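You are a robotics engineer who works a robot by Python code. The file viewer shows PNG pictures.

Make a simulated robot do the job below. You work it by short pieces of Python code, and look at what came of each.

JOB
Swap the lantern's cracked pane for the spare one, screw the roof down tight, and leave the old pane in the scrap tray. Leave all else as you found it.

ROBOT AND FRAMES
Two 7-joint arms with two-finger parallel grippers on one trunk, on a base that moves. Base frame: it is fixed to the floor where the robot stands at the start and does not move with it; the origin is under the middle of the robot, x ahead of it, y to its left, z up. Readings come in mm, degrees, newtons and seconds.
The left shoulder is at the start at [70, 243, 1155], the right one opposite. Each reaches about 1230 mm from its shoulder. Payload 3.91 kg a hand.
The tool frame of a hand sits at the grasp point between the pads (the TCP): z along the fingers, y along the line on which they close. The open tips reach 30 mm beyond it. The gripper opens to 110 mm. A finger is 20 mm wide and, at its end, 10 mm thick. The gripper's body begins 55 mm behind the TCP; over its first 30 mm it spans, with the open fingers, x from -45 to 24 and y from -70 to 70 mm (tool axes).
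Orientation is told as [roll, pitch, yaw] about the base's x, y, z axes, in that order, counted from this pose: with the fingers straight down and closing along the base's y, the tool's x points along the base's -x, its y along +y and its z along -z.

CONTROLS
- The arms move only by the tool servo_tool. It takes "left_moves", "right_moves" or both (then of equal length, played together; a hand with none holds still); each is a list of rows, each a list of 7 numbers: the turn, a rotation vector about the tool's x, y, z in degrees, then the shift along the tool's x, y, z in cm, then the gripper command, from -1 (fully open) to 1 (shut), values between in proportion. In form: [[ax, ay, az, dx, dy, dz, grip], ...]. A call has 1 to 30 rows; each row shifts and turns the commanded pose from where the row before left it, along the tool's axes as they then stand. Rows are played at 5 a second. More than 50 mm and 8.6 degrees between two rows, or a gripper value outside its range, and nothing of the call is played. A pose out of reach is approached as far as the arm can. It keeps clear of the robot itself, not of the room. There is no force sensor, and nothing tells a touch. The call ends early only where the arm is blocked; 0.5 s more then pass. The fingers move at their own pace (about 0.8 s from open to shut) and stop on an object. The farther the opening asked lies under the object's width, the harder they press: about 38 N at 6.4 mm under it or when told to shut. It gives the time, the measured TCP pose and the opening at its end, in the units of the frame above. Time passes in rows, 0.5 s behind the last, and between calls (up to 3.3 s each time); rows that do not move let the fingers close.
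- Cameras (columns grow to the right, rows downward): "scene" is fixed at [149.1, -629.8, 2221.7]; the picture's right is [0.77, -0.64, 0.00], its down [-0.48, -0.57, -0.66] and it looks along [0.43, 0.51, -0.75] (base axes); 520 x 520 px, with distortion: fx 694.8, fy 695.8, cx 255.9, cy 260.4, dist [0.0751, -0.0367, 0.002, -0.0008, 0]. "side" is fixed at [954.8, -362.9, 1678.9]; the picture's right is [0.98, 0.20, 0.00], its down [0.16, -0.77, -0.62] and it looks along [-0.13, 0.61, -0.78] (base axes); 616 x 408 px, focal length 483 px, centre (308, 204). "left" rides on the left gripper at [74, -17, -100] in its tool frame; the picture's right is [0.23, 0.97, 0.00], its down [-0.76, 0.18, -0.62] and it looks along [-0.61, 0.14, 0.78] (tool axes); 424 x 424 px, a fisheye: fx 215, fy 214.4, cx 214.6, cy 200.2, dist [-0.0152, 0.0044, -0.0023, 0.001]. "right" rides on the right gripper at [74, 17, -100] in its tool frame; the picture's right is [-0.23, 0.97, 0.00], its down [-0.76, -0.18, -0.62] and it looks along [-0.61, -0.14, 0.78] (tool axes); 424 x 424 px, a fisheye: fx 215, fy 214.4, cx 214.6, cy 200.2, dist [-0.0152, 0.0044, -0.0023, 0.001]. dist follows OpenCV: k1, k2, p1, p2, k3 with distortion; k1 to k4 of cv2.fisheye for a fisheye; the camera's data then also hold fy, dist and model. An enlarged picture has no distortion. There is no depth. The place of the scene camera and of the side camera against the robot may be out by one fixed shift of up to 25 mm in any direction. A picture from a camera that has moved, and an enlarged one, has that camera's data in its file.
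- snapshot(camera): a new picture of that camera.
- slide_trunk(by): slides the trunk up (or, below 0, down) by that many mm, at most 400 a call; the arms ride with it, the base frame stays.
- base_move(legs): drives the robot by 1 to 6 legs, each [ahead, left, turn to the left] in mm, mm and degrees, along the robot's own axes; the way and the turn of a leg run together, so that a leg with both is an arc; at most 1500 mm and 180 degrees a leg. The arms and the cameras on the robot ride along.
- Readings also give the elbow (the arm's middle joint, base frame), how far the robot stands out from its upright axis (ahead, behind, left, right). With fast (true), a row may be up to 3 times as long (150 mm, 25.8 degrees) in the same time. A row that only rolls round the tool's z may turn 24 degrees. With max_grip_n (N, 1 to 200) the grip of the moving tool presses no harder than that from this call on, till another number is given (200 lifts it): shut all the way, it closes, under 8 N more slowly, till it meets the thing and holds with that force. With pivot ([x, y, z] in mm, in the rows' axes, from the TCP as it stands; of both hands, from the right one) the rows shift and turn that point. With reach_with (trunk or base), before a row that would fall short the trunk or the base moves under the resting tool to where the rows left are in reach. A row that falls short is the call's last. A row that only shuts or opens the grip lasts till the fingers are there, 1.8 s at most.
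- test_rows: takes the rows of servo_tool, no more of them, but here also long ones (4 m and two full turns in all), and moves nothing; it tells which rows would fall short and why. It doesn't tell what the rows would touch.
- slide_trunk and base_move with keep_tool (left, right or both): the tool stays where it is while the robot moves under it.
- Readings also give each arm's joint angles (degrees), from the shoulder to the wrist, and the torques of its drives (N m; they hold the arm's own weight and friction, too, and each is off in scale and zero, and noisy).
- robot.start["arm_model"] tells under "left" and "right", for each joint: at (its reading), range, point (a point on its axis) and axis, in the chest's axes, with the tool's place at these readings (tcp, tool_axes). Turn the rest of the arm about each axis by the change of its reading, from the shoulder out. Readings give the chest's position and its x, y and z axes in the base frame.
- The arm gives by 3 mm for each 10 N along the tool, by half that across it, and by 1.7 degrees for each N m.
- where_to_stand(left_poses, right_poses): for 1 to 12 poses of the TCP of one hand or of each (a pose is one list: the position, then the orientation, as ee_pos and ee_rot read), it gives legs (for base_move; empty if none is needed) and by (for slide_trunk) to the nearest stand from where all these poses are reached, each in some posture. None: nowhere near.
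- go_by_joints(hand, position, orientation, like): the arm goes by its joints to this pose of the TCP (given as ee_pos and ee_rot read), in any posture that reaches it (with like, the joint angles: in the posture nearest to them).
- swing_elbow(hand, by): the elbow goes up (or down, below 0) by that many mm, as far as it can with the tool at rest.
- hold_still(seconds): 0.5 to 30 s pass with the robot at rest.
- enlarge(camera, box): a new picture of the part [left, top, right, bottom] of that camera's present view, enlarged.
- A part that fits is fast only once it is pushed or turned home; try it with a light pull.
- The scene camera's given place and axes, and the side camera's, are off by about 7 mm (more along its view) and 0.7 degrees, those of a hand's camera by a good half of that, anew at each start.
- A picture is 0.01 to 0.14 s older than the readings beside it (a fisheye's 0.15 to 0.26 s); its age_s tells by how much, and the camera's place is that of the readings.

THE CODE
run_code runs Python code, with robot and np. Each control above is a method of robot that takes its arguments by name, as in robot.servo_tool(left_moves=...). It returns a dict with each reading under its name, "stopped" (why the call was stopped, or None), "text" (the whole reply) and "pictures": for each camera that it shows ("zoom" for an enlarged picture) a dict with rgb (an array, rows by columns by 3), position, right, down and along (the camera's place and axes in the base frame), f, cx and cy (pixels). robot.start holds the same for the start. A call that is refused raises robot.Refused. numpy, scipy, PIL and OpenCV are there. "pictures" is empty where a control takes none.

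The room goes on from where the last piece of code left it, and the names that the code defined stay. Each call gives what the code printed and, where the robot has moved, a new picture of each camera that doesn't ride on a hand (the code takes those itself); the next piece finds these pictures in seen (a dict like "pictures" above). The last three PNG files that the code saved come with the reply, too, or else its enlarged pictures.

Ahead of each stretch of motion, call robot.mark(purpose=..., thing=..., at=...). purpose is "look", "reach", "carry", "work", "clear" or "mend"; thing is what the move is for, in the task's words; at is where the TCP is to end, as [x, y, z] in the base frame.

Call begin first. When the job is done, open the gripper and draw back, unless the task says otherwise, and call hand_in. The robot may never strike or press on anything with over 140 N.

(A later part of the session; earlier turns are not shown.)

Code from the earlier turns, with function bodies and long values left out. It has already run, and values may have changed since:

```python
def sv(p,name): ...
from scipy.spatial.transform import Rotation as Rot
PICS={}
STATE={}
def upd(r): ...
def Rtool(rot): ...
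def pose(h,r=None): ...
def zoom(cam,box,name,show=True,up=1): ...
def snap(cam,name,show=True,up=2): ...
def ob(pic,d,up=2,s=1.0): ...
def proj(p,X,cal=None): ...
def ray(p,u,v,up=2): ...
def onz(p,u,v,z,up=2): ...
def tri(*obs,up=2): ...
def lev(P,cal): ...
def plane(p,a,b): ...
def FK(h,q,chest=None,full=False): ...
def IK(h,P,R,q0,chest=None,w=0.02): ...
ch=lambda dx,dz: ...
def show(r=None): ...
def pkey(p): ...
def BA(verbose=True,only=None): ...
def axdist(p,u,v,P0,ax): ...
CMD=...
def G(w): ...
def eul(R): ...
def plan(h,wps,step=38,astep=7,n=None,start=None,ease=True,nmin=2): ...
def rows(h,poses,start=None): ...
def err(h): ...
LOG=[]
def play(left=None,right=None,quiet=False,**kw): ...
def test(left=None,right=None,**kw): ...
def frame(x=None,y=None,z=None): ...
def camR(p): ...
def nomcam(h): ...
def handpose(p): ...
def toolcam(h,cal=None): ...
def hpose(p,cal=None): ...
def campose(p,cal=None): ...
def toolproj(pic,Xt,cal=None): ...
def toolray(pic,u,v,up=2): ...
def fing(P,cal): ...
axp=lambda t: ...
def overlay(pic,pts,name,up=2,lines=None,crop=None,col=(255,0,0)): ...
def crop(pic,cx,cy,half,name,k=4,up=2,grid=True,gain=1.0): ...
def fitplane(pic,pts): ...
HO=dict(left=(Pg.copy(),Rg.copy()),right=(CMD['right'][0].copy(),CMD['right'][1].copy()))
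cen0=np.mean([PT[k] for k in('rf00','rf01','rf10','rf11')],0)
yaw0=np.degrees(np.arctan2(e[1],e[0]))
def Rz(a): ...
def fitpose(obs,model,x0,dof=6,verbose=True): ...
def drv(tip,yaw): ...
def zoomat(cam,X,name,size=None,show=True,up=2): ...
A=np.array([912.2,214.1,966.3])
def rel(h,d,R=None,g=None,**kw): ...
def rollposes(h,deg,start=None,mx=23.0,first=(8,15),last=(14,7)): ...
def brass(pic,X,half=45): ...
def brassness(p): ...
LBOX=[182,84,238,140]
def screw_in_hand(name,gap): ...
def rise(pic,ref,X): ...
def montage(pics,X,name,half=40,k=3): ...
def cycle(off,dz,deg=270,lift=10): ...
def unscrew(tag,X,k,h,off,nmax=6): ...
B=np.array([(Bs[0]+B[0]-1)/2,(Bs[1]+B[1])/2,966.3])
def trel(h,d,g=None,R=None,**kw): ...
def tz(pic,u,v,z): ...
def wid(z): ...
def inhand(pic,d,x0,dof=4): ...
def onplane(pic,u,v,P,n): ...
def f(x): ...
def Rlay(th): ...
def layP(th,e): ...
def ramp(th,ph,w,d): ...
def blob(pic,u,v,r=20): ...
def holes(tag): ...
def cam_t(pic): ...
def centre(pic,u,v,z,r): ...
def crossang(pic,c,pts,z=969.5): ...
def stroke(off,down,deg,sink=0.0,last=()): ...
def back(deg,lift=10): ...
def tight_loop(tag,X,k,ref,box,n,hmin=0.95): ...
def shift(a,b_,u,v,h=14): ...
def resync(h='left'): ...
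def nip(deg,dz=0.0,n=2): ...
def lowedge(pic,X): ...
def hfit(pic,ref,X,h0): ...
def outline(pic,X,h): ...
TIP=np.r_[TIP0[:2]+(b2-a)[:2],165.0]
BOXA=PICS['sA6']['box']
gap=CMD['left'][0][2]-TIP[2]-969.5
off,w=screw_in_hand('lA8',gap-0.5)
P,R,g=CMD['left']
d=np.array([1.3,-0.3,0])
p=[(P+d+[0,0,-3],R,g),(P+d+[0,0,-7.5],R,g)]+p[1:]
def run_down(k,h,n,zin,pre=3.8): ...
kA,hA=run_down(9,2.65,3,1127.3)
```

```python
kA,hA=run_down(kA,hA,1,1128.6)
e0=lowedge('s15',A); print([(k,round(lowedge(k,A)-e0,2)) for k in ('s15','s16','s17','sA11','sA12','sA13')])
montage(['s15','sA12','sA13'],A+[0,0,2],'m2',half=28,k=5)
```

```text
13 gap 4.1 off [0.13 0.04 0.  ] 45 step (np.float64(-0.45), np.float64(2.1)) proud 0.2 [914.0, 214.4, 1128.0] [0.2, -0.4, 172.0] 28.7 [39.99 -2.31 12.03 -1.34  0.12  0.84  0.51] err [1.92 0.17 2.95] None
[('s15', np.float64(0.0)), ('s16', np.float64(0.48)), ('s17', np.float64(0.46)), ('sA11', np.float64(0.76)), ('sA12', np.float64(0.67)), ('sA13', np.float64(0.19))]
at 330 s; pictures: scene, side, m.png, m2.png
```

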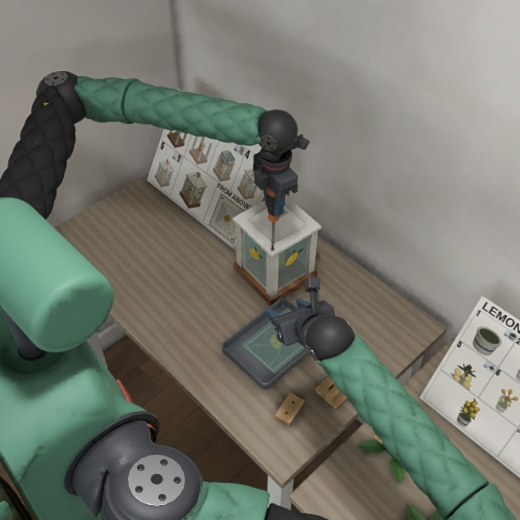

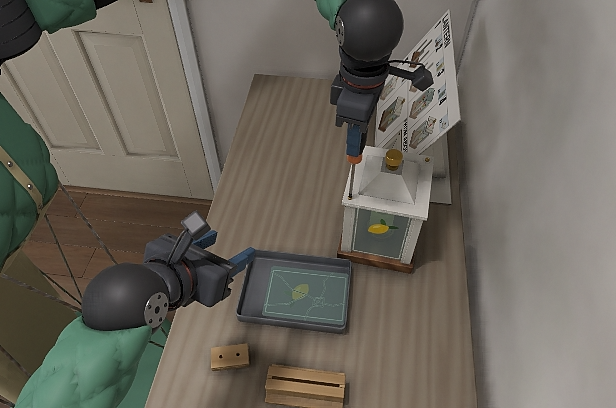

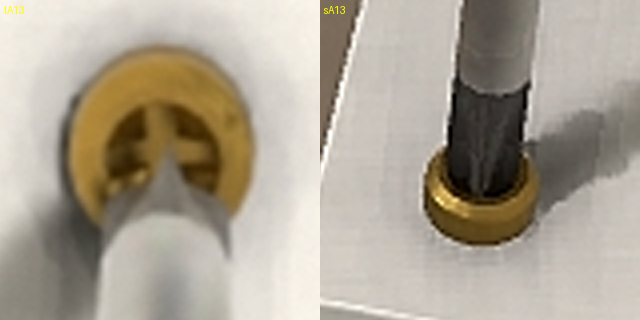

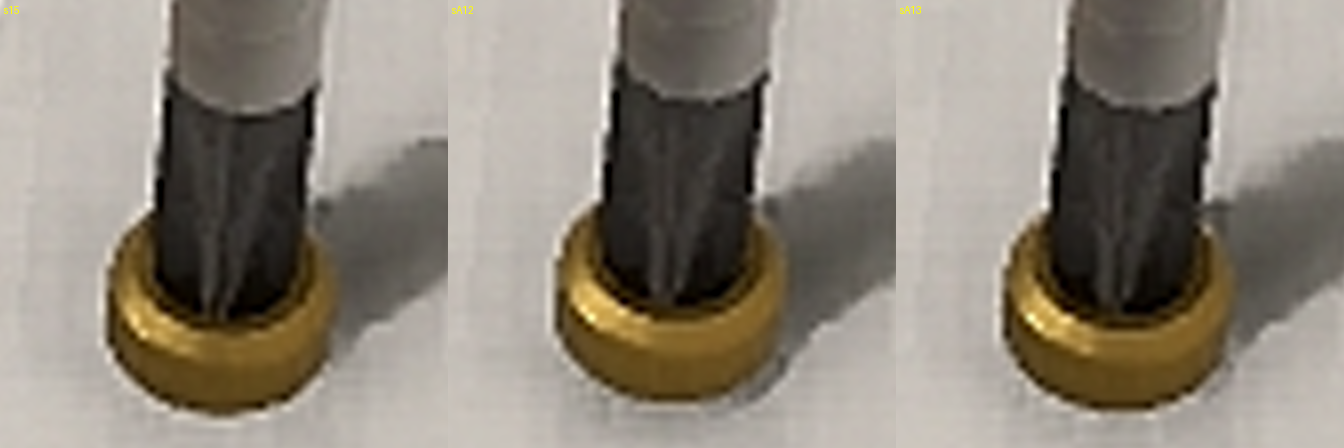

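```python
r=play(left=back(180,lift=11.5),quiet=True); resync(); z=CMD['left'][0][2]; gap=z-1128.2-3.3
off,w=screw_in_hand('lA14',gap); print(gap,off,w)
if np.linalg.norm(off)<2.6:
    r=play(left=stroke(off*0.65,z-(1128.0-5.8),125,0.2,last=(12,)))
    for i in range(4):
        t7=r['left_joint torques'][6]
        if t7<0.02 or r['left_ee_pos'][2]>1130.2 or r['stopped'] or r['left_width']<28.45: break
        r=nip(16 if t7>0.2 else 12,0,n=2)
    zoom('side',BOXA,'sA14',show=False); zoom('left',LBOX,'lA15',show=False); PICS['lA15']['uv']=(428,480)
    print(lowedge('sA14',A)-e0); montage(['s15','sA14','lA14','lA15'],A+[0,0,2],'m',half=28,k=5)
```

```text
3.7 [-1.87 -0.47  0.  ] 45
t 334.5 left [ 911.6  214.2 1128.5] [  -0.1    0.  -132.5] w 28.7 err [ 0.51 -0.3   6.5 ] [0.07 0.07 0.5 ] 
   q [ 94.   51.7 -88.  115.1  94.1 -93.5 -69. ] tq [37.54 -2.29 10.34 -0.86  0.33  0.34  0.42] elb [ 646.5  646.5 1290.8]
t 335.2 yaw [-0.1, -0.1, -148.5] cmd -149.0 pos [911.9, 214.3, 1128.5] w 28.7 j7 -85.0 tq [37.4  -2.78 10.59 -0.42  0.58  0.72  0.19] None
t 335.9 yaw [-0.2, -0.2, -160.5] cmd -161.0 pos [912.1, 214.1, 1128.5] w 28.7 j7 -96.9 tq [36.78 -2.98  9.84 -0.49  0.76  0.83  0.26] None
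t 336.6 yaw [-0.4, -0.1, -176.2] cmd -177.0 pos [911.1, 213.6, 1129.2] w 28.7 j7 -112.5 tq [37.15 -2.72 10.1  -1.44  0.33  0.56  0.06] None
t 337.3 yaw [-0.1, 0.0, 171.7] cmd 171.0 pos [911.9, 214.1, 1128.7] w 28.7 j7 -124.5 tq [37.77 -2.22  9.87 -0.4   0.25  0.73 -0.2 ] None
-0.03407748641575381
at 337 s; pictures: scene, side, m.png
```

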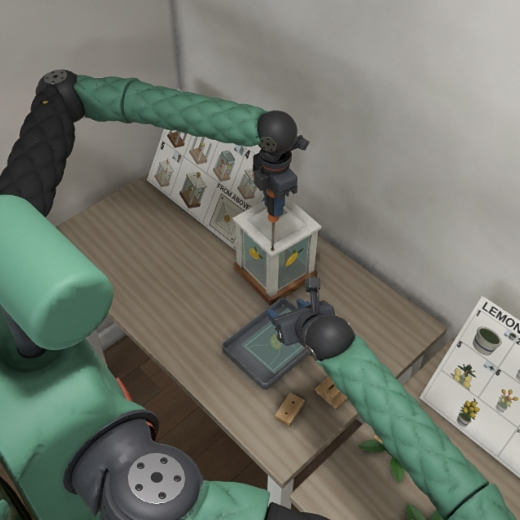

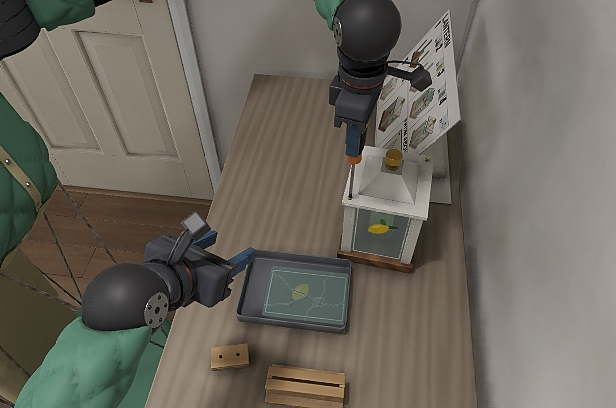

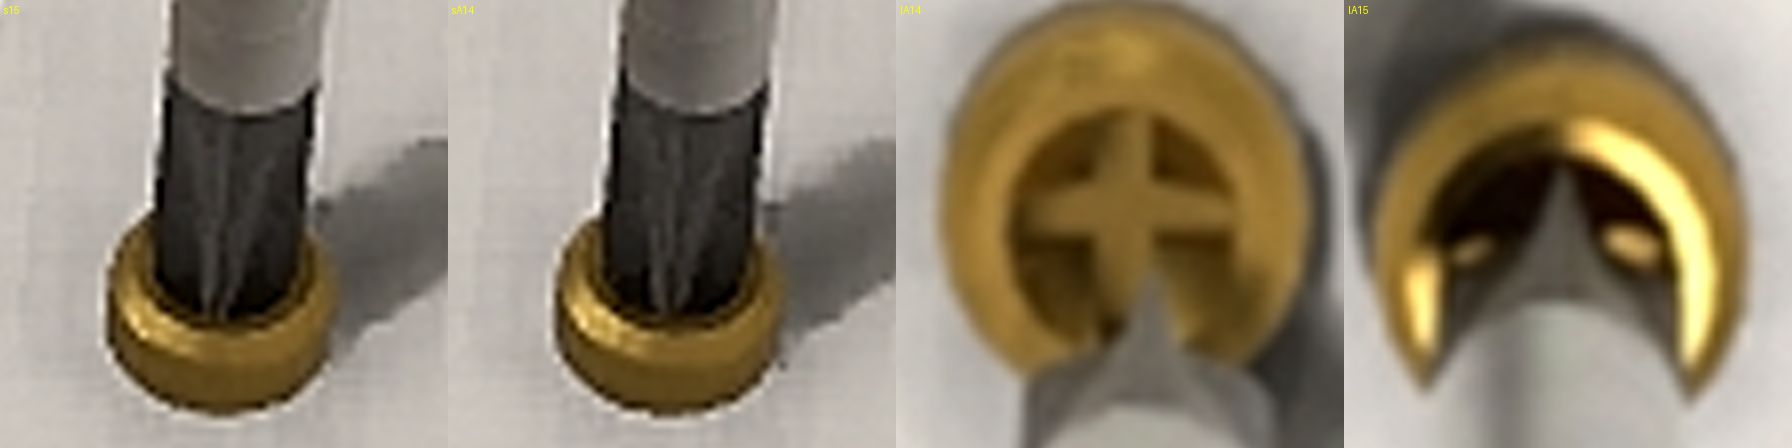

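```python
r=nip(13,0,n=2)
zoom('side',BOXA,'sA15',show=False); zoom('left',LBOX,'lA16',show=False); PICS['lA16']['uv']=(428,480)
montage(['sA14','sA15','lA15','lA16'],A+[0,0,2],'m',half=28,k=5)
zoom('side',[345,150,448,238],'sX10',show=False)
for nm,(u,v) in dict(roofFL=(112,500),roofFR=(900,640),lemon=(440,730),knob=(590,100)).items(): print(nm,shift('sX7','sX10',u,v))
```

```text
t 338.1 yaw [-0.1, -0.2, 159.4] cmd 158.0 pos [912.3, 214.0, 1128.7] w 28.7 j7 -137.1 tq [37.49 -2.88 10.7  -0.73  0.22  0.55 -0.12] None
roofFL [-0.18  0.16  1.  ]
roofFR [-0.37  1.4   1.  ]
lemon [4.67 1.67 1.  ]
knob None
at 338 s; pictures: scene, side, m.png
```

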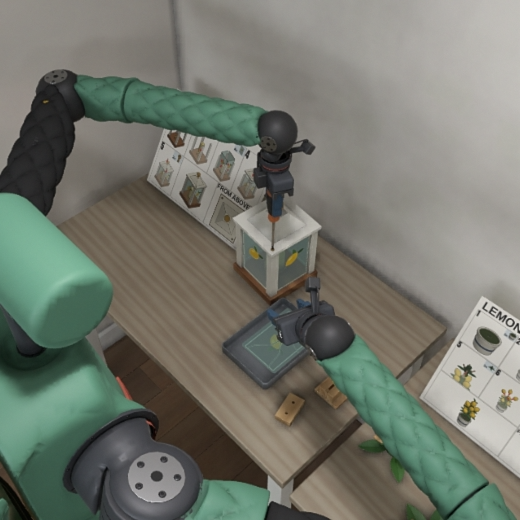

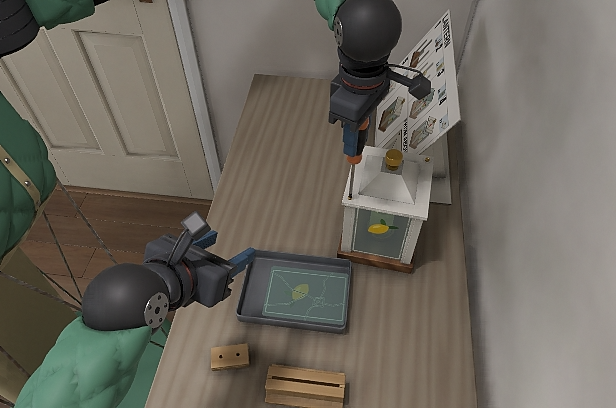

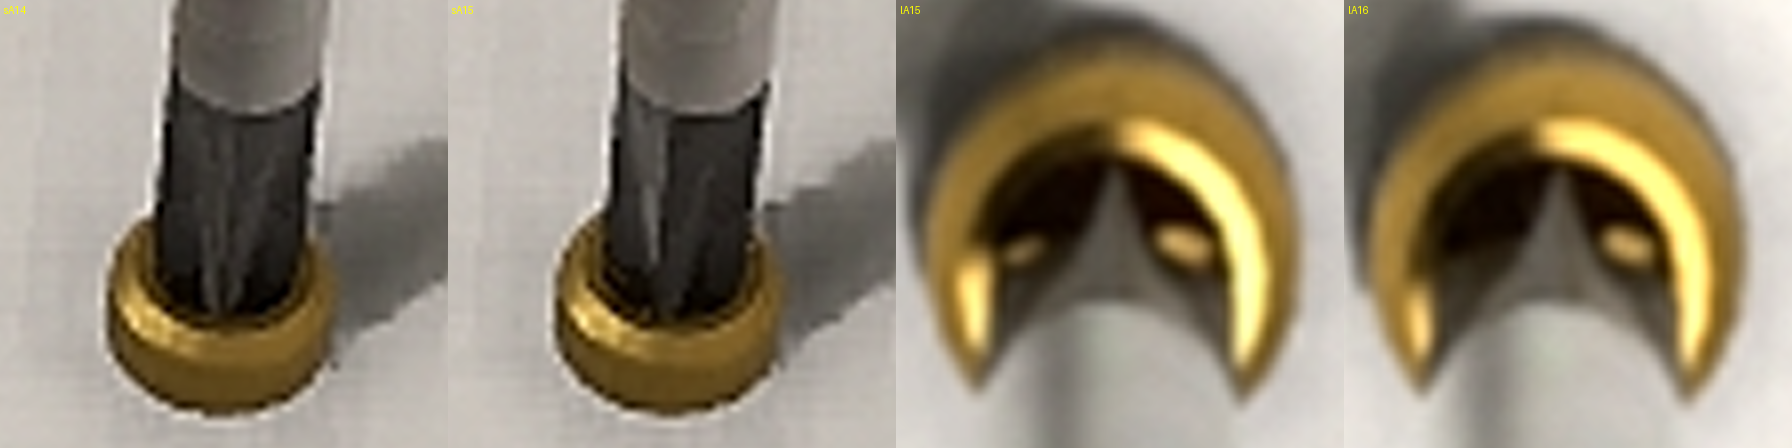

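```python
zoom('side',[300,190,470,302],'sY1',up=2)
zoom('scene',[205,215,335,345],'cY1',up=2)
print(onz('lB23',262,487,762),onz('lB23',220,148,763),onz('lB23',751,518,790),onz('lB23',512,740,790))
```

```text
[947.92 399.27 762.  ] [1141.25  411.41  763.  ] [941.38  37.17 790.  ] [720.76 173.69 790.  ]
at 338 s; pictures: sY1.png, cY1.png
```

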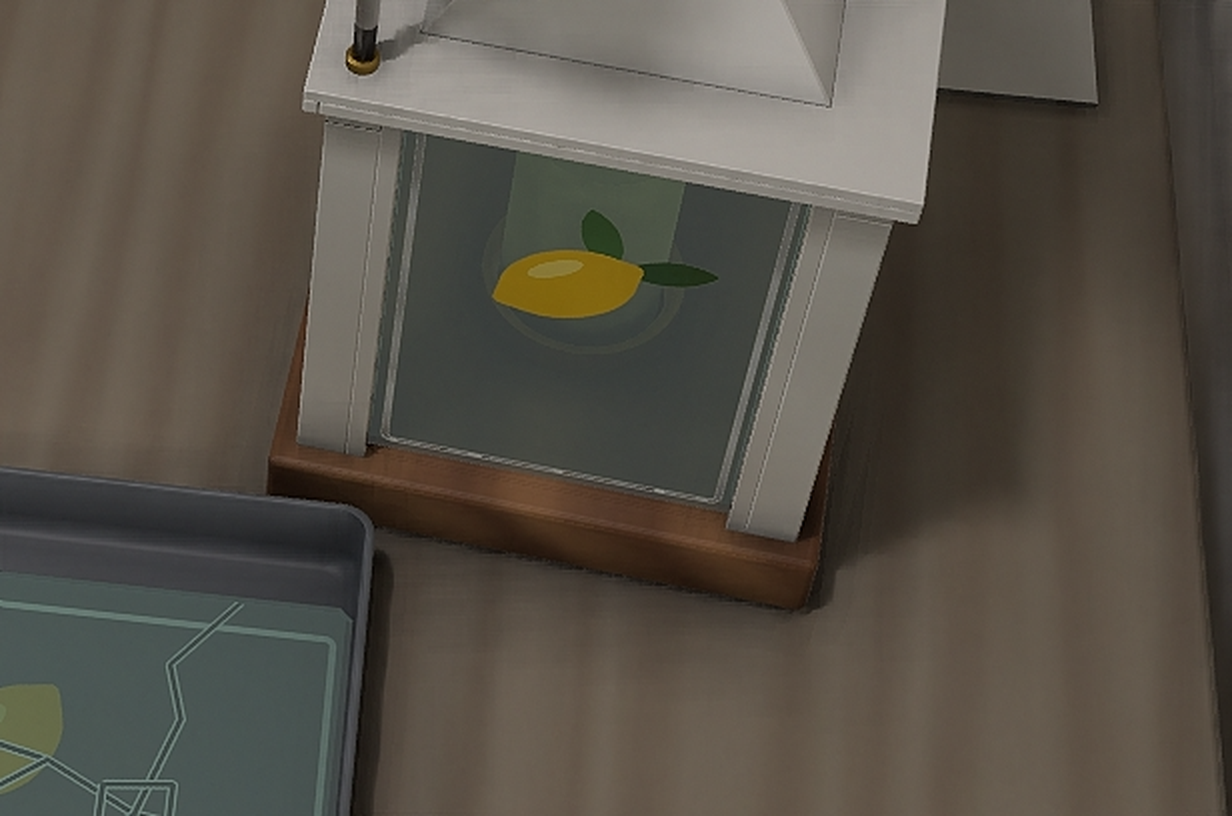

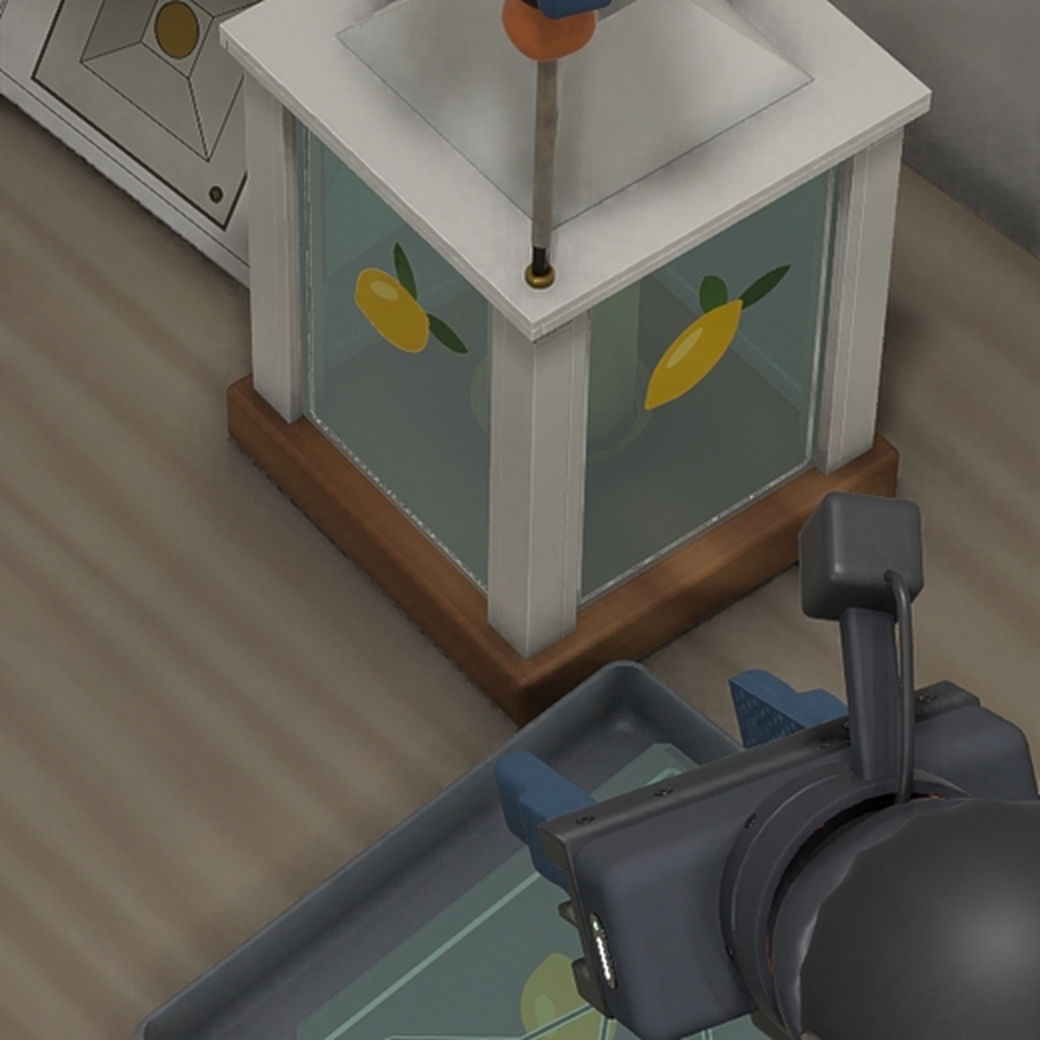

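```python
print('base FR top',tri(('sY1',270,458),('cY1',522,686)))
print('base BR top',tri(('sY1',818,560),('cY1',897,452)))
print('base FL top',onz('cY1',229,390,788),'bottom',onz('cY1',229,432,762))
print('BR bottom',onz('sY1',806,609,762),'FR bottom',onz('sY1',268,494,762))
print('post FR foot',tri(('sY1',298,445),('cY1',527,656)))
print('tray rim',onz('sY1',345,504,790),onz('sY1',373,525,790),onz('sY1',0,467,790),onz('sY1',351,810,790),onz('cY1',628,660,790),tri(('sY1',364,509),('cY1',628,660)))
print('card foot',onz('cY1',0,95,761),onz('cY1',245,287,761), 'top corner',tri(('lB23',119,285),('c0',279.5*2,157*2)))
print('card base',onz('sY1',1097,103,762),onz('sY1',940,91,762))
print(cen0,yaw0)
```

```text
base FR top (array([897.61, 201.16, 786.79]), array([0.3, 0.3]))
base BR top (array([1060.48,  198.12,  786.57]), array([0.85, 0.85]))
base FL top [902.46 360.85 788.  ] bottom [904.22 364.01 762.  ]
BR bottom [1061.23  197.19  762.  ] FR bottom [897.56 204.59 762.  ]
post FR foot (array([905.25, 207.01, 789.24]), array([0.7, 0.7]))
tray rim [922.21 188.03 790.  ] [931.39 182.52 790.  ] [819.67 180.09 790.  ] [939.23  89.8  790.  ] [929.46 185.22 790.  ] (array([928.01, 184.35, 793.26]), array([0.88, 0.88]))
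card foot [940.57 544.48 761.  ] [950.87 414.08 761.  ] top corner (array([1100.42,  407.92, 1025.98]), array([1.59, 1.59]))
card base [1141.56  410.86  762.  ] [1090.28  405.56  762.  ]
[1076.33  182.12  962.01] 2.929893099498397
at 338 s; pictures: none, as the robot has not moved
```

```python
def Rpush(az,th=60):
    a=np.radians(az); t=np.radians(th); z=np.array([np.cos(a)*np.sin(t),np.sin(a)*np.sin(t),-np.cos(t)]); x=np.array([np.cos(a)*np.cos(t),np.sin(a)*np.cos(t),np.sin(t)])
    return np.c_[x,np.cross(z,x),z]
def pushpose(c,yaw,zc=783.5,w=100,rel_az=-27):
    s,co=np.sin(np.radians(-rel_az)),np.cos(np.radians(-rel_az))
    F=np.array([-81,81-w*co]); L=np.array([-81+w*s,81]); M=(F+L)/2
    Mw=np.r_[np.array(c[:2])+Rz(yaw)[:2,:2]@M,zc]; R=Rpush(yaw+rel_az)
    return Mw-R@[10,0,30],R
C0=np.array([981.2,279.35]); Y0=-1.47
Pp0,Rp0=pushpose(C0,Y0); Pp1,Rp1=pushpose(C0+[38,-5],Y0); Pp2,Rp2=pushpose(cen0,yaw0)
print(Pp0,Pp1,Pp2,eul(Rp0),eul(Rp2))
for h in('right','left'):
    q=np.array(STATE[h+'_joint angles'],float); P,R=pose(h)
    if h=='left':
        q,e,el=IK(h,HO['left'][0]+[75,0,0],HO['left'][1],q); print('HO',q,e,el); P,R=HO['left'][0]+[75,0,0],HO['left'][1]
    path=plan(h,[(Pp0-Rp0[:,2]*80,Rp0,None),(Pp0,Rp0,None),(Pp1,Rp1,None),(Pp2,Rp2,None)],start=(P,R,0.))
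    for i,(p_,r_,_) in enumerate(path):
        q,e,el=IK(h,p_,r_,q)
        if i%4==0 or i==len(path)-1: print(h,i,np.round(p_),np.round(q),round(e,1),np.round(el))
resync('right')
test(right=plan('right',[(Pp0-Rp0[:,2]*80,Rp0,None),(Pp0,Rp0,None),(Pp1,Rp1,None),(Pp2,Rp2,None)]))
```

```text
[896.62 332.05 789.84] [934.62 327.05 789.84] [987.95 228.18 789.84] [ -0.    60.   151.53] [ -0.    60.   155.93]
right 0 [ 753.   -2. 1081.] [  74.   52.  -84.  139. -120.   40.   23.] 0.0 [ 635. -645. 1170.]
right 4 [ 759.  182. 1020.] [  69.   22.  -90.  131. -161.   71.   67.] 0.0 [ 764. -416. 1084.]
right 8 [777. 300. 952.] [  78.   -0. -106.  113. -164.   92.  101.] 0.0 [ 811. -204. 1148.]
right 12 [807. 355. 882.] [  73.  -13. -108.   92. -159.  107.  116.] 0.0 [ 775.  -86. 1102.]
right 16 [861. 350. 804.] [  68.  -18. -111.   73. -155.  109.  126.] 0.0 [ 745.  -43. 1066.]
right 20 [977. 280. 790.] [  70.  -11. -111.   71. -157.   98.  121.] 0.0 [ 773. -107. 1078.]
right 22 [988. 228. 790.] [  72.   -5. -112.   77. -158.   96.  121.] 0.0 [ 788. -160. 1086.]
HO [  93.29   69.7   -93.51  116.38  -58.31   72.58 -145.47] 0.002286947586960666 [ 505.07  735.52 1277.56]
left 0 [ 844.  298. 1111.] [  93.   70.  -94.  116.  -58.   72. -144.] 0.0 [ 500.  738. 1276.]
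left 4 [ 840.  328. 1073.] [  89.   76.  -97.  117.  -51.   59. -133.] 0.0 [ 446.  758. 1261.]
left 8 [ 838.  349. 1024.] [  85.   81. -100.  118.  -45.   43. -122.] 0.0 [ 402.  770. 1250.]
left 12 [836. 360. 969.] [  80.   83. -105.  120.  -40.   24. -110.] 0.0 [ 378.  774. 1241.]
left 16 [836. 364. 909.] [  75.   83. -108.  122.  -31.    3. -101.] 0.0 [ 382.  773. 1229.]
left 20 [836. 365. 845.] [  70.   79. -111.  122.  -28.  -17.  -83.] 0.0 [ 411.  765. 1207.]
left 24 [932. 328. 790.] [  69.   66. -110.  111.  -24.  -22.  -77.] 0.0 [ 517.  720. 1166.]
left 28 [988. 228. 790.] [  70.   54. -109.  108.  -12.  -33.  -83.] 0.0 [ 604.  659. 1138.]
23 every row is in reach
at 338 s; pictures: scene, side
```

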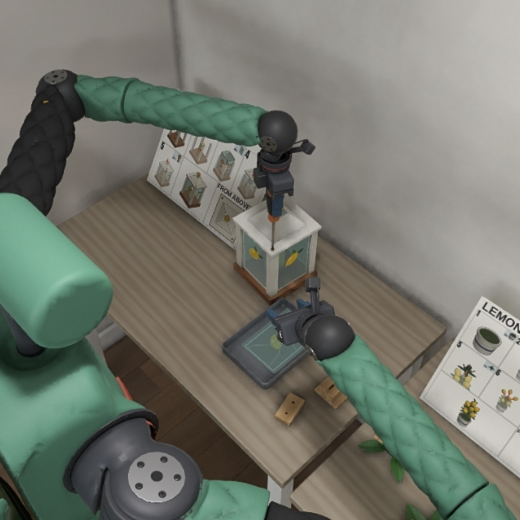

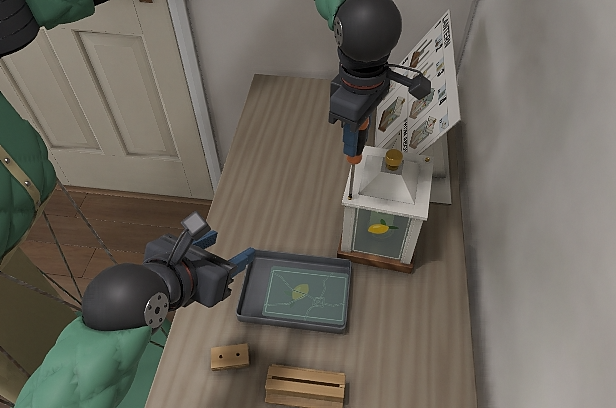

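```python
print([ (l['time'],l['left_joint angles'],l['left_elbow']) for l in LOG if 15<l['time']<20])
RHL=HO['left'][1]@Rz(11); PHL=np.array([769.2,294.3,1114.3])+[75,0,0]
WAIT=PHL+[90,-25,130]
q,e,el=IK('left',WAIT,RHL,np.array([92,55,-85,110,115,-75,30.])); print(q,e,el)
q,e,el=IK('left',PHL,RHL,q); print(q,e,el)
P,R,g=CMD['left']; R1=R@Rz(-1.5)
pl=[(P+[0,0,4],R1,g),(P+[0,0,13],R1,g),(P+[0,0,28],R1,g)]
tr=plan('left',[(P+[2,5,65],None,None),(WAIT,None,None)],n=11,start=pl[-1])
# roll anticlockwise + tilt
Rt=Rot.align_vectors([RHL[:,2]],[R1[:,2]])[0]; Rrem=(Rt.as_matrix()@R1).T@RHL; a=-Rot.from_matrix(Rrem).as_rotvec(degrees=True)[2]; a=a%360; print('roll',a)
w=np.ones(11); w[0]=w[-1]=0.55; u=np.cumsum(w)/w.sum()
for t,u_ in zip(tr,u):
    ut=np.clip((u_-0.2)/0.8,0,1)
    pl.append((t[0],Rot.from_rotvec(Rt.as_rotvec()*ut).as_matrix()@R1@Rz(-a*u_),g))
hd=np.r_[Rp0[:2,2]/np.linalg.norm(Rp0[:2,2]),0]
PRE=Pp0-hd*38+[0,0,14]
pr=plan('right',[((790,250,960),None,None),(PRE-hd*22+[0,0,40],None,None),(PRE,None,None)],n=18)
Rr0=CMD['right'][1]; rv=Rot.from_matrix(Rp0@Rr0.T).as_rotvec(); w=np.ones(18); w[0]=0.4; w[-3:]=[0.6,0.2,0]; u=np.cumsum(w)/w.sum()
pr=[(t[0],Rot.from_rotvec(rv*u_).as_matrix()@Rr0,G(56+44*u_)) for t,u_ in zip(pr,u)]
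pr=[tuple(CMD['right'])]*2+pr+[pr[-1]]
pl+=[pl[-1]]*(len(pr)-len(pl))
for a_,b_ in zip(pl,pr):
    tip=a_[0]+a_[1]@TIP; cr=b_[0]+b_[1]@[85,17,-100]; cl=a_[0]+a_[1]@[85,-17,-100]
    print(np.round(tip),np.round(b_[0]),round(np.linalg.norm(tip-cr)),round(np.linalg.norm(tip-b_[0])),round(np.linalg.norm(cl-cr)))
print(np.abs(np.array(rows('right',pr))).max(0),np.abs(np.array(rows('left',pl))).max(0))
test(left=pl,right=pr)
```

```text
[(15.6, [68.8, 69.4, -54.6, 113.7, 119.9, -89.6, 30.6], [420.5, 737.2, 1211.2]), (17.7, [64.1, 67.3, -58.1, 117.9, 113.9, -83.0, 41.4], [432.4, 727.4, 1184.1]), (18.5, [64.2, 67.2, -58.2, 118.0, 113.7, -83.0, 41.5], [432.4, 727.4, 1184.1]), (19.3, [64.2, 67.2, -58.2, 118.0, 113.7, -83.0, 41.5], [432.4, 727.4, 1184.1])]
[ 95.21  59.34 -82.29 102.91 125.62 -84.24  27.76] 0.0002464302754122771 [ 588.58  687.57 1300.  ]
[ 88.46  69.72 -87.73 116.47 120.44 -74.13  24.61] 0.0008821139877177143 [ 505.17  735.59 1262.56]
roll 182.45359041826964
[911. 215. 961.] [ 753.  -23. 1087.] 402 312 352
[911. 215. 970.] [ 753.  -23. 1087.] 397 308 352
[911. 215. 985.] [ 753.  -11. 1084.] 379 293 347
[911. 215. 990.] [ 754.   14. 1077.] 357 270 346
[ 911.  216. 1000.] [ 756.   46. 1067.] 326 240 346
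[ 910.  211. 1012.] [ 758.   77. 1055.] 291 207 343
[ 908.  202. 1025.] [ 762.  107. 1043.] 253 175 336
[ 906.  194. 1037.] [ 766.  136. 1029.] 219 152 323
[ 905.  188. 1050.] [ 771.  164. 1015.] 191 141 307
[ 905.  184. 1063.] [776. 190. 999.] 171 144 292
[ 906.  182. 1077.] [782. 216. 983.] 160 159 281
[ 907.  182. 1090.] [788. 241. 966.] 160 182 281
[ 908.  180. 1102.] [794. 266. 949.] 170 209 290
[ 908.  179. 1108.] [803. 293. 929.] 187 237 305
[ 908.  179. 1108.] [813. 320. 908.] 208 263 318
[ 908.  179. 1108.] [824. 343. 885.] 229 290 337
[ 908.  179. 1108.] [836. 358. 861.] 249 314 359
[ 908.  179. 1108.] [848. 360. 835.] 261 333 382
[ 908.  179. 1108.] [858. 354. 814.] 267 346 401
[ 908.  179. 1108.] [863. 350. 804.] 269 352 411
[ 908.  179. 1108.] [863. 350. 804.] 269 352 411
[5.7  0.24 3.63 1.7  2.79 3.03 0.82] [ 4.    4.28 18.06  0.52  0.57  1.5   1.  ]
21 every row is in reach
at 338 s; pictures: scene, side
```

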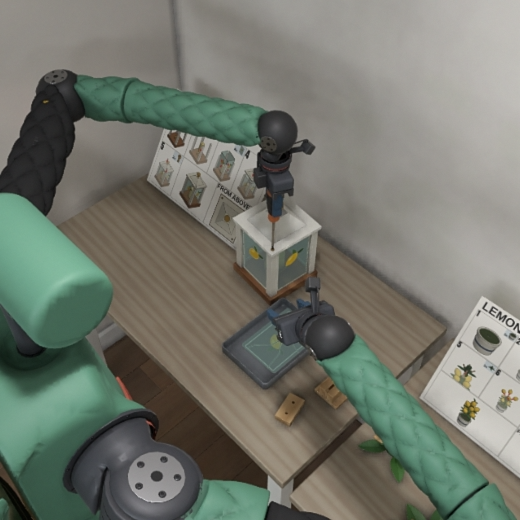

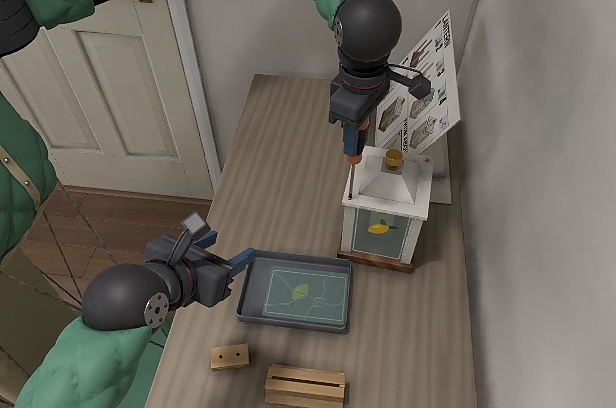

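```python
robot.mark(purpose="reach",thing="lantern",at=[float(x) for x in Pp0])
r=play(left=pl,right=pr,fast=True)
snap('right','rP0',show=False)
zoom('right',[70,60,360,350],'rP1',up=2)
zoom('scene',[170,190,320,340],'cP1',up=2)
zoom('side',[345,150,448,238],'sP1',up=2)
```

```text
t 344.1 left [ 933.3  269.4 1245. ] [-34.9  -1.1 -18.1] w 28.7 err [-0.9  0.1  0.7] [-0.45  0.08 -0.39] 
   q [101.5  59.8 -89.  104.7 128.2 -81.6  27.3] tq [44.03 -6.83 17.88 -3.26  1.05  0.74  0.48] elb [ 582.6  690.3 1324.7]
t 344.1 right [865.  349.7 801.9] [  0.1  60.4 151.7] w 99.9 err [ 1.78 -0.47 -1.94] [-0.23 -0.33  0.08] 
   q [  75.6  -20.3 -118.2   75.4 -143.   106.7  133.6] tq [37.88 -9.21 19.   -1.02 -1.27  0.19  0.2 ] elb [ 760.4  -25.1 1123. ]
at 344 s; pictures: scene, side, rP1.png, cP1.png, sP1.png
```

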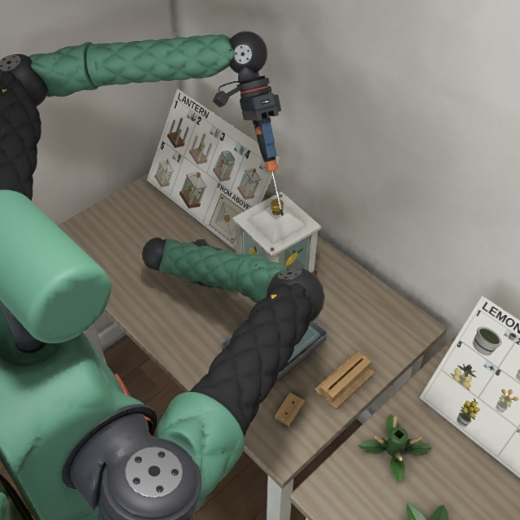

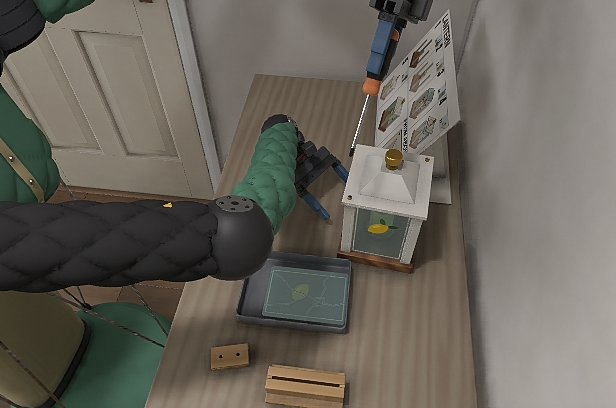

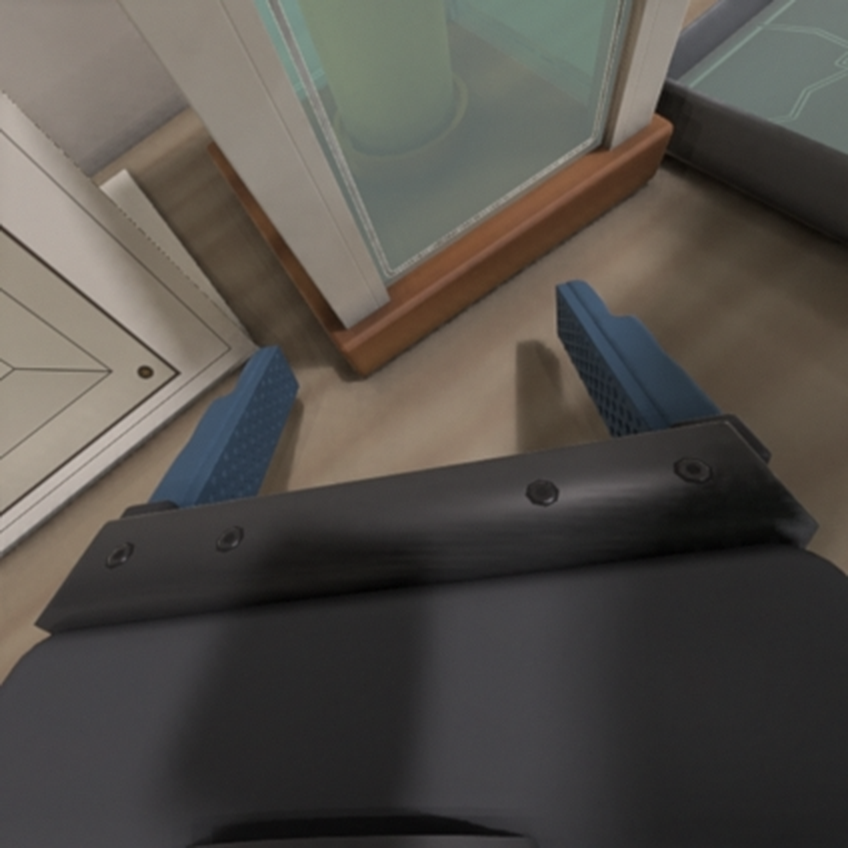

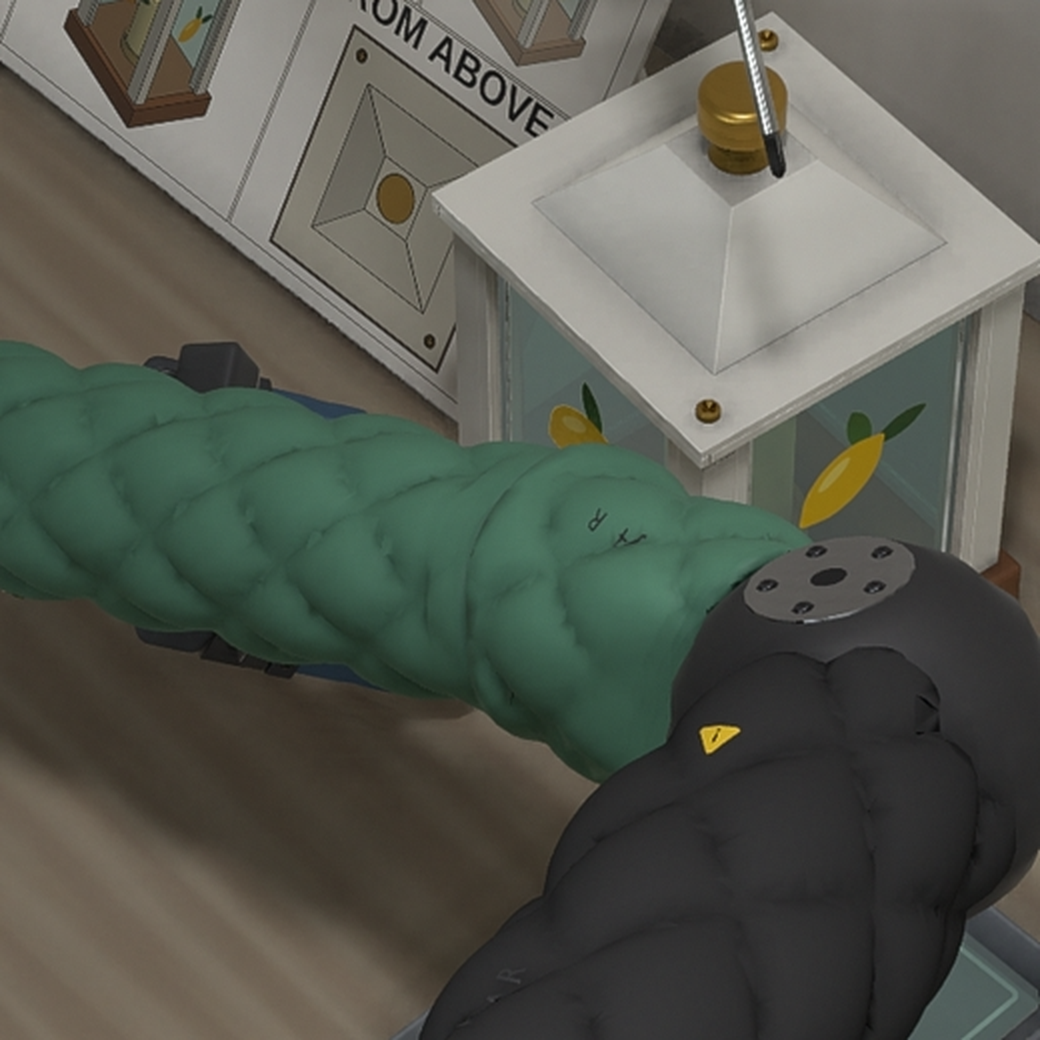

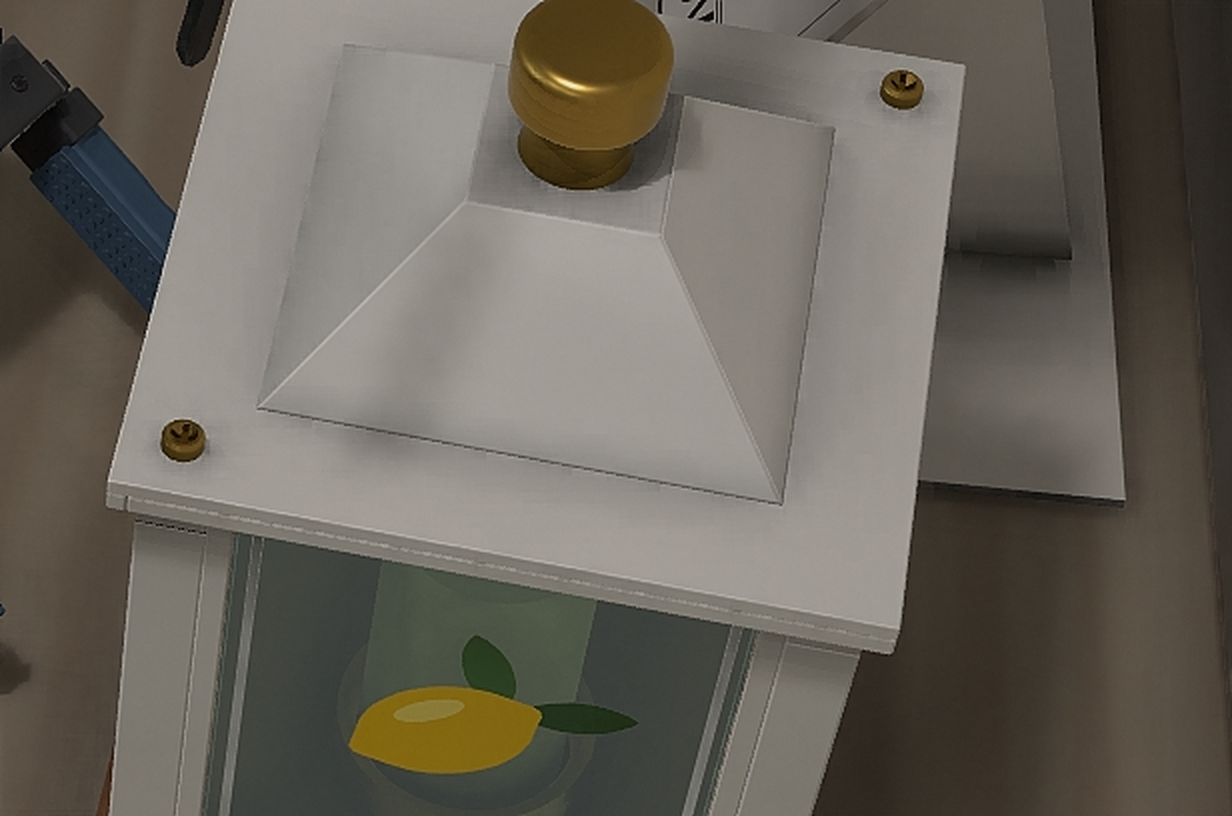

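```python
print('FL top',onz('rP1',341,340,787),'FL bot',onz('rP1',362,377,761.5),'FR top',onz('rP1',672,122,787),'card',onz('rP1',258,349,761))
print(tri(('rP1',341,340),('cY1',229,390)),tri(('rP1',672,122),('sY1',270,458)))
Pr,Rr=hpose('rP1'); print(Pr,eul(Rr))
print(tz('rP1',272,346,30),tz('rP1',558,286,30),tz('rP1',299,388,30),tz('rP1',557,332,30))
for pt in([10,-50,30],[10,50,30],[-10,-50,30],[-10,50,30],[-45,70,-55],[-45,-70,-55]): print(pt,np.round(Pp0+Rp0@pt,1))
```

```text
FL top [908.59 359.94 787.  ] FL bot [905.1  362.41 761.5 ] FR top [900.58 200.45 787.  ] card [952.55 395.13 761.  ]
(array([902.47, 359.37, 791.98]), array([1.95, 1.95])) (array([898.74, 201.37, 787.9 ]), array([1.17, 1.17]))
[865.06 349.83 802.48] [  0.17  60.31 151.72]
[ 10.04 -53.23  30.  ] [ 9.5  51.37 30.  ] [-10.4  -51.43  30.  ] [-8.29 50.6  30.  ]
[10, -50, 30] [947.7 361.2 783.5]
[10, 50, 30] [900.  273.3 783.5]
[-10, -50, 30] [938.9 366.  766.2]
[-10, 50, 30] [891.2 278.1 766.2]
[-45, 70, -55] [801.6 303.9 778.4]
[-45, -70, -55] [868.3 427.  778.4]
at 344 s; pictures: none, as the robot has not moved
```

```python
resync('right')
robot.mark(purpose="carry",thing="lantern",at=[float(x) for x in Pp2])
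g=G(100); up=np.array([0,0,0.8])
p=plan('right',[(Pp0-hd*12+up,Rp0,g),(Pp0-hd*2+up+[0,1,0],Rp0,g)],n=4)
p+=plan('right',[(Pp0+[42,-4,0]+up,Rp0,g)],n=6,start=p[-1]); p+=[p[-1]]
r=play(right=p)
zoom('right',[70,60,360,350],'rP2',up=2)
zoom('side',[300,150,490,276],'sP2',up=2)
```

```text
t 346.5 right [932.7 330.5 793. ] [  1.1  60.1 150.9] w 101.3 err [-5.92  2.45  2.36] [-0.53  0.18 -1.58] 
   q [  75.7  -18.9 -118.5   69.  -143.4  101.3  129.9] tq [46.01 -0.07 15.37 -7.1  -3.   -0.77 -0.08] elb [ 762.8  -33.4 1120.9]
at 346 s; pictures: scene, side, rP2.png, sP2.png
```

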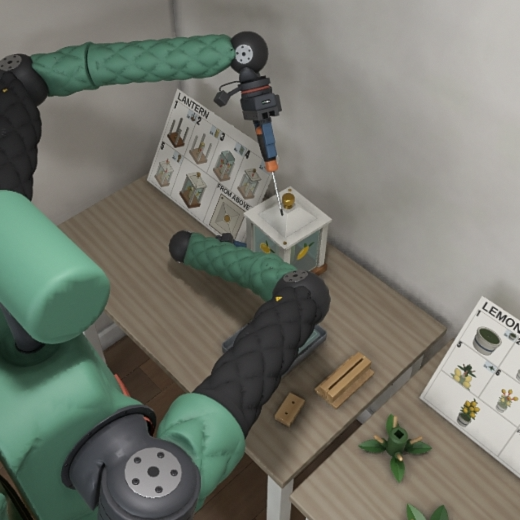

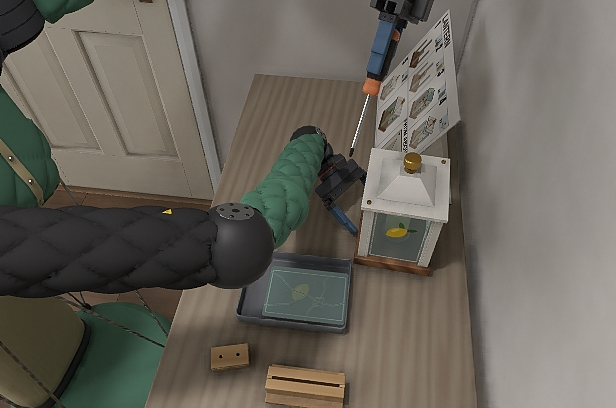

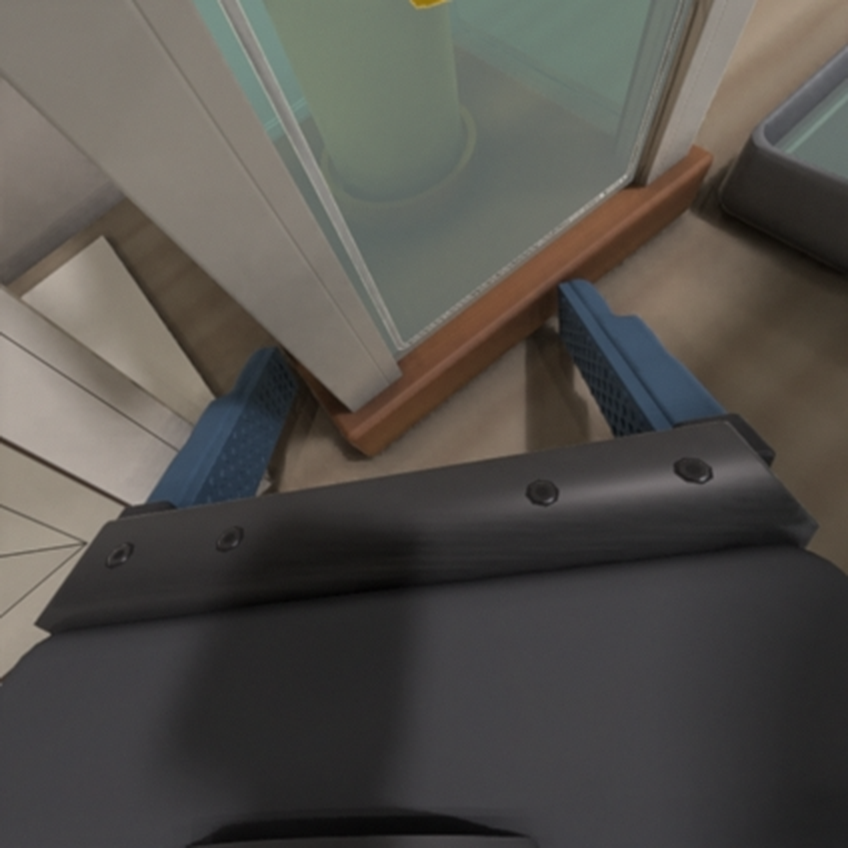

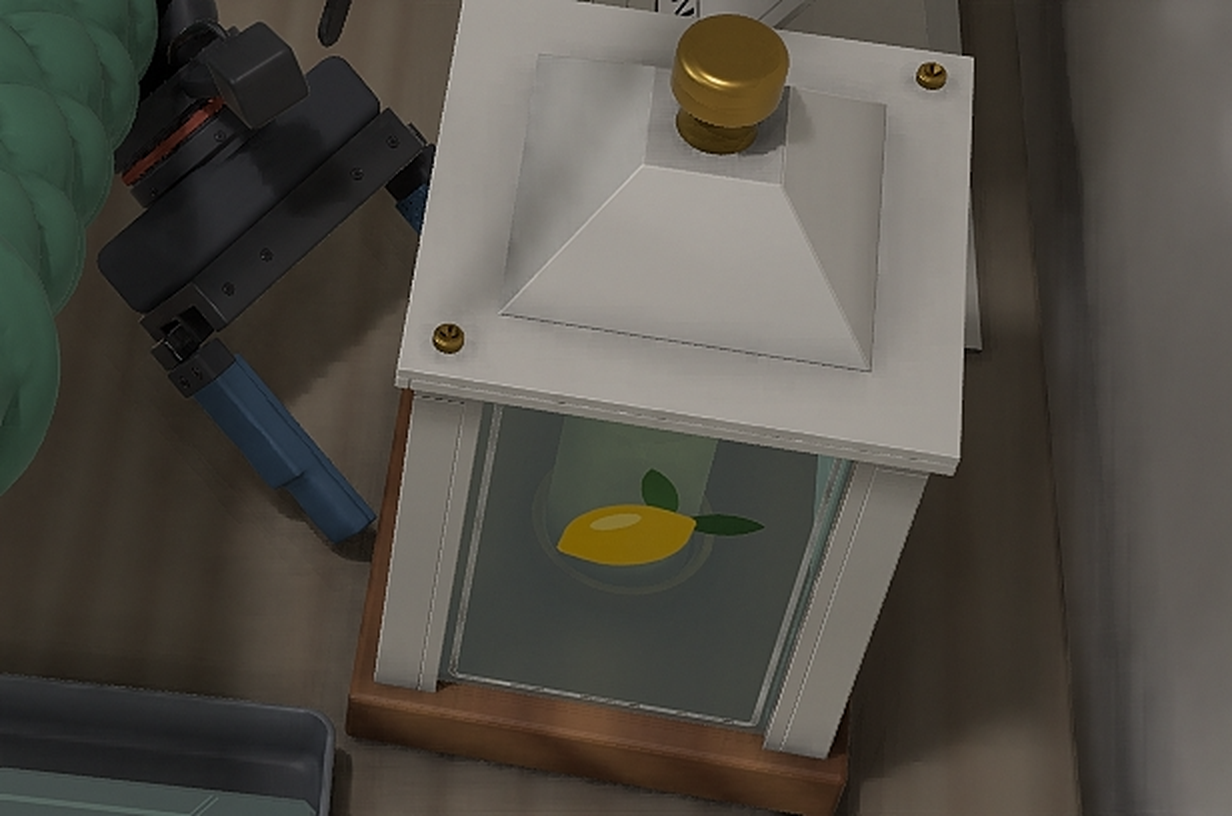

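```python
def lant(pic,a,b_):
    a=onz(pic,*a,966.3); b_=onz(pic,*b_,966.3); c=(a+b_)/2; yaw=np.degrees(np.arctan2(*(b_-a)[[1,0]]))-np.degrees(np.arctan2(*(B-A)[[1,0]]))-1.47
    return c[:2],yaw
print(lant('sP1',(184,432),(902,81)),lant('sP2',(448,332),(931,70)))
print('FR',onz('sP2',349,698,787))
P,R,g=CMD['right']
Pe,Re=pushpose([1075.5,186],1.5)
Pe=Pe+[3.5,-4,-0.8]
mid=P+(Pe-P)*0.55
Rm=Rot.from_rotvec(Rot.from_matrix(Re@R.T).as_rotvec()*0.55).as_matrix()@R
p=[(P+[2.5,-2,-1.8],R,g)]+plan('right',[(np.r_[mid[:2],Pe[2]],Rm,g)],n=7,start=(P+[2.5,-2,-1.8],R,g)); p+=[p[-1]]
r=play(right=p)
zoom('right',[70,60,360,350],'rP3',up=2)
zoom('side',[310,160,510,292],'sP3',up=2)
```

```text
(array([980.83, 279.38]), np.float64(-1.6760255261119437)) (array([1015.4 ,  277.79]), np.float64(0.32111701216137223))
FR [934.48 196.33 787.  ]
t 348.3 right [963.6 278.7 791.2] [ -0.2  59.7 154. ] w 101.2 err [-4.27  4.44  2.16] [0.22 0.22 1.01] 
   q [  78.7  -13.  -120.3   75.5 -144.9   96.4  130.1] tq [46.23  6.44 14.38 -7.88 -0.95  2.17  0.07] elb [ 791.8  -89.6 1142.4]
at 348 s; pictures: scene, side, rP3.png, sP3.png
```

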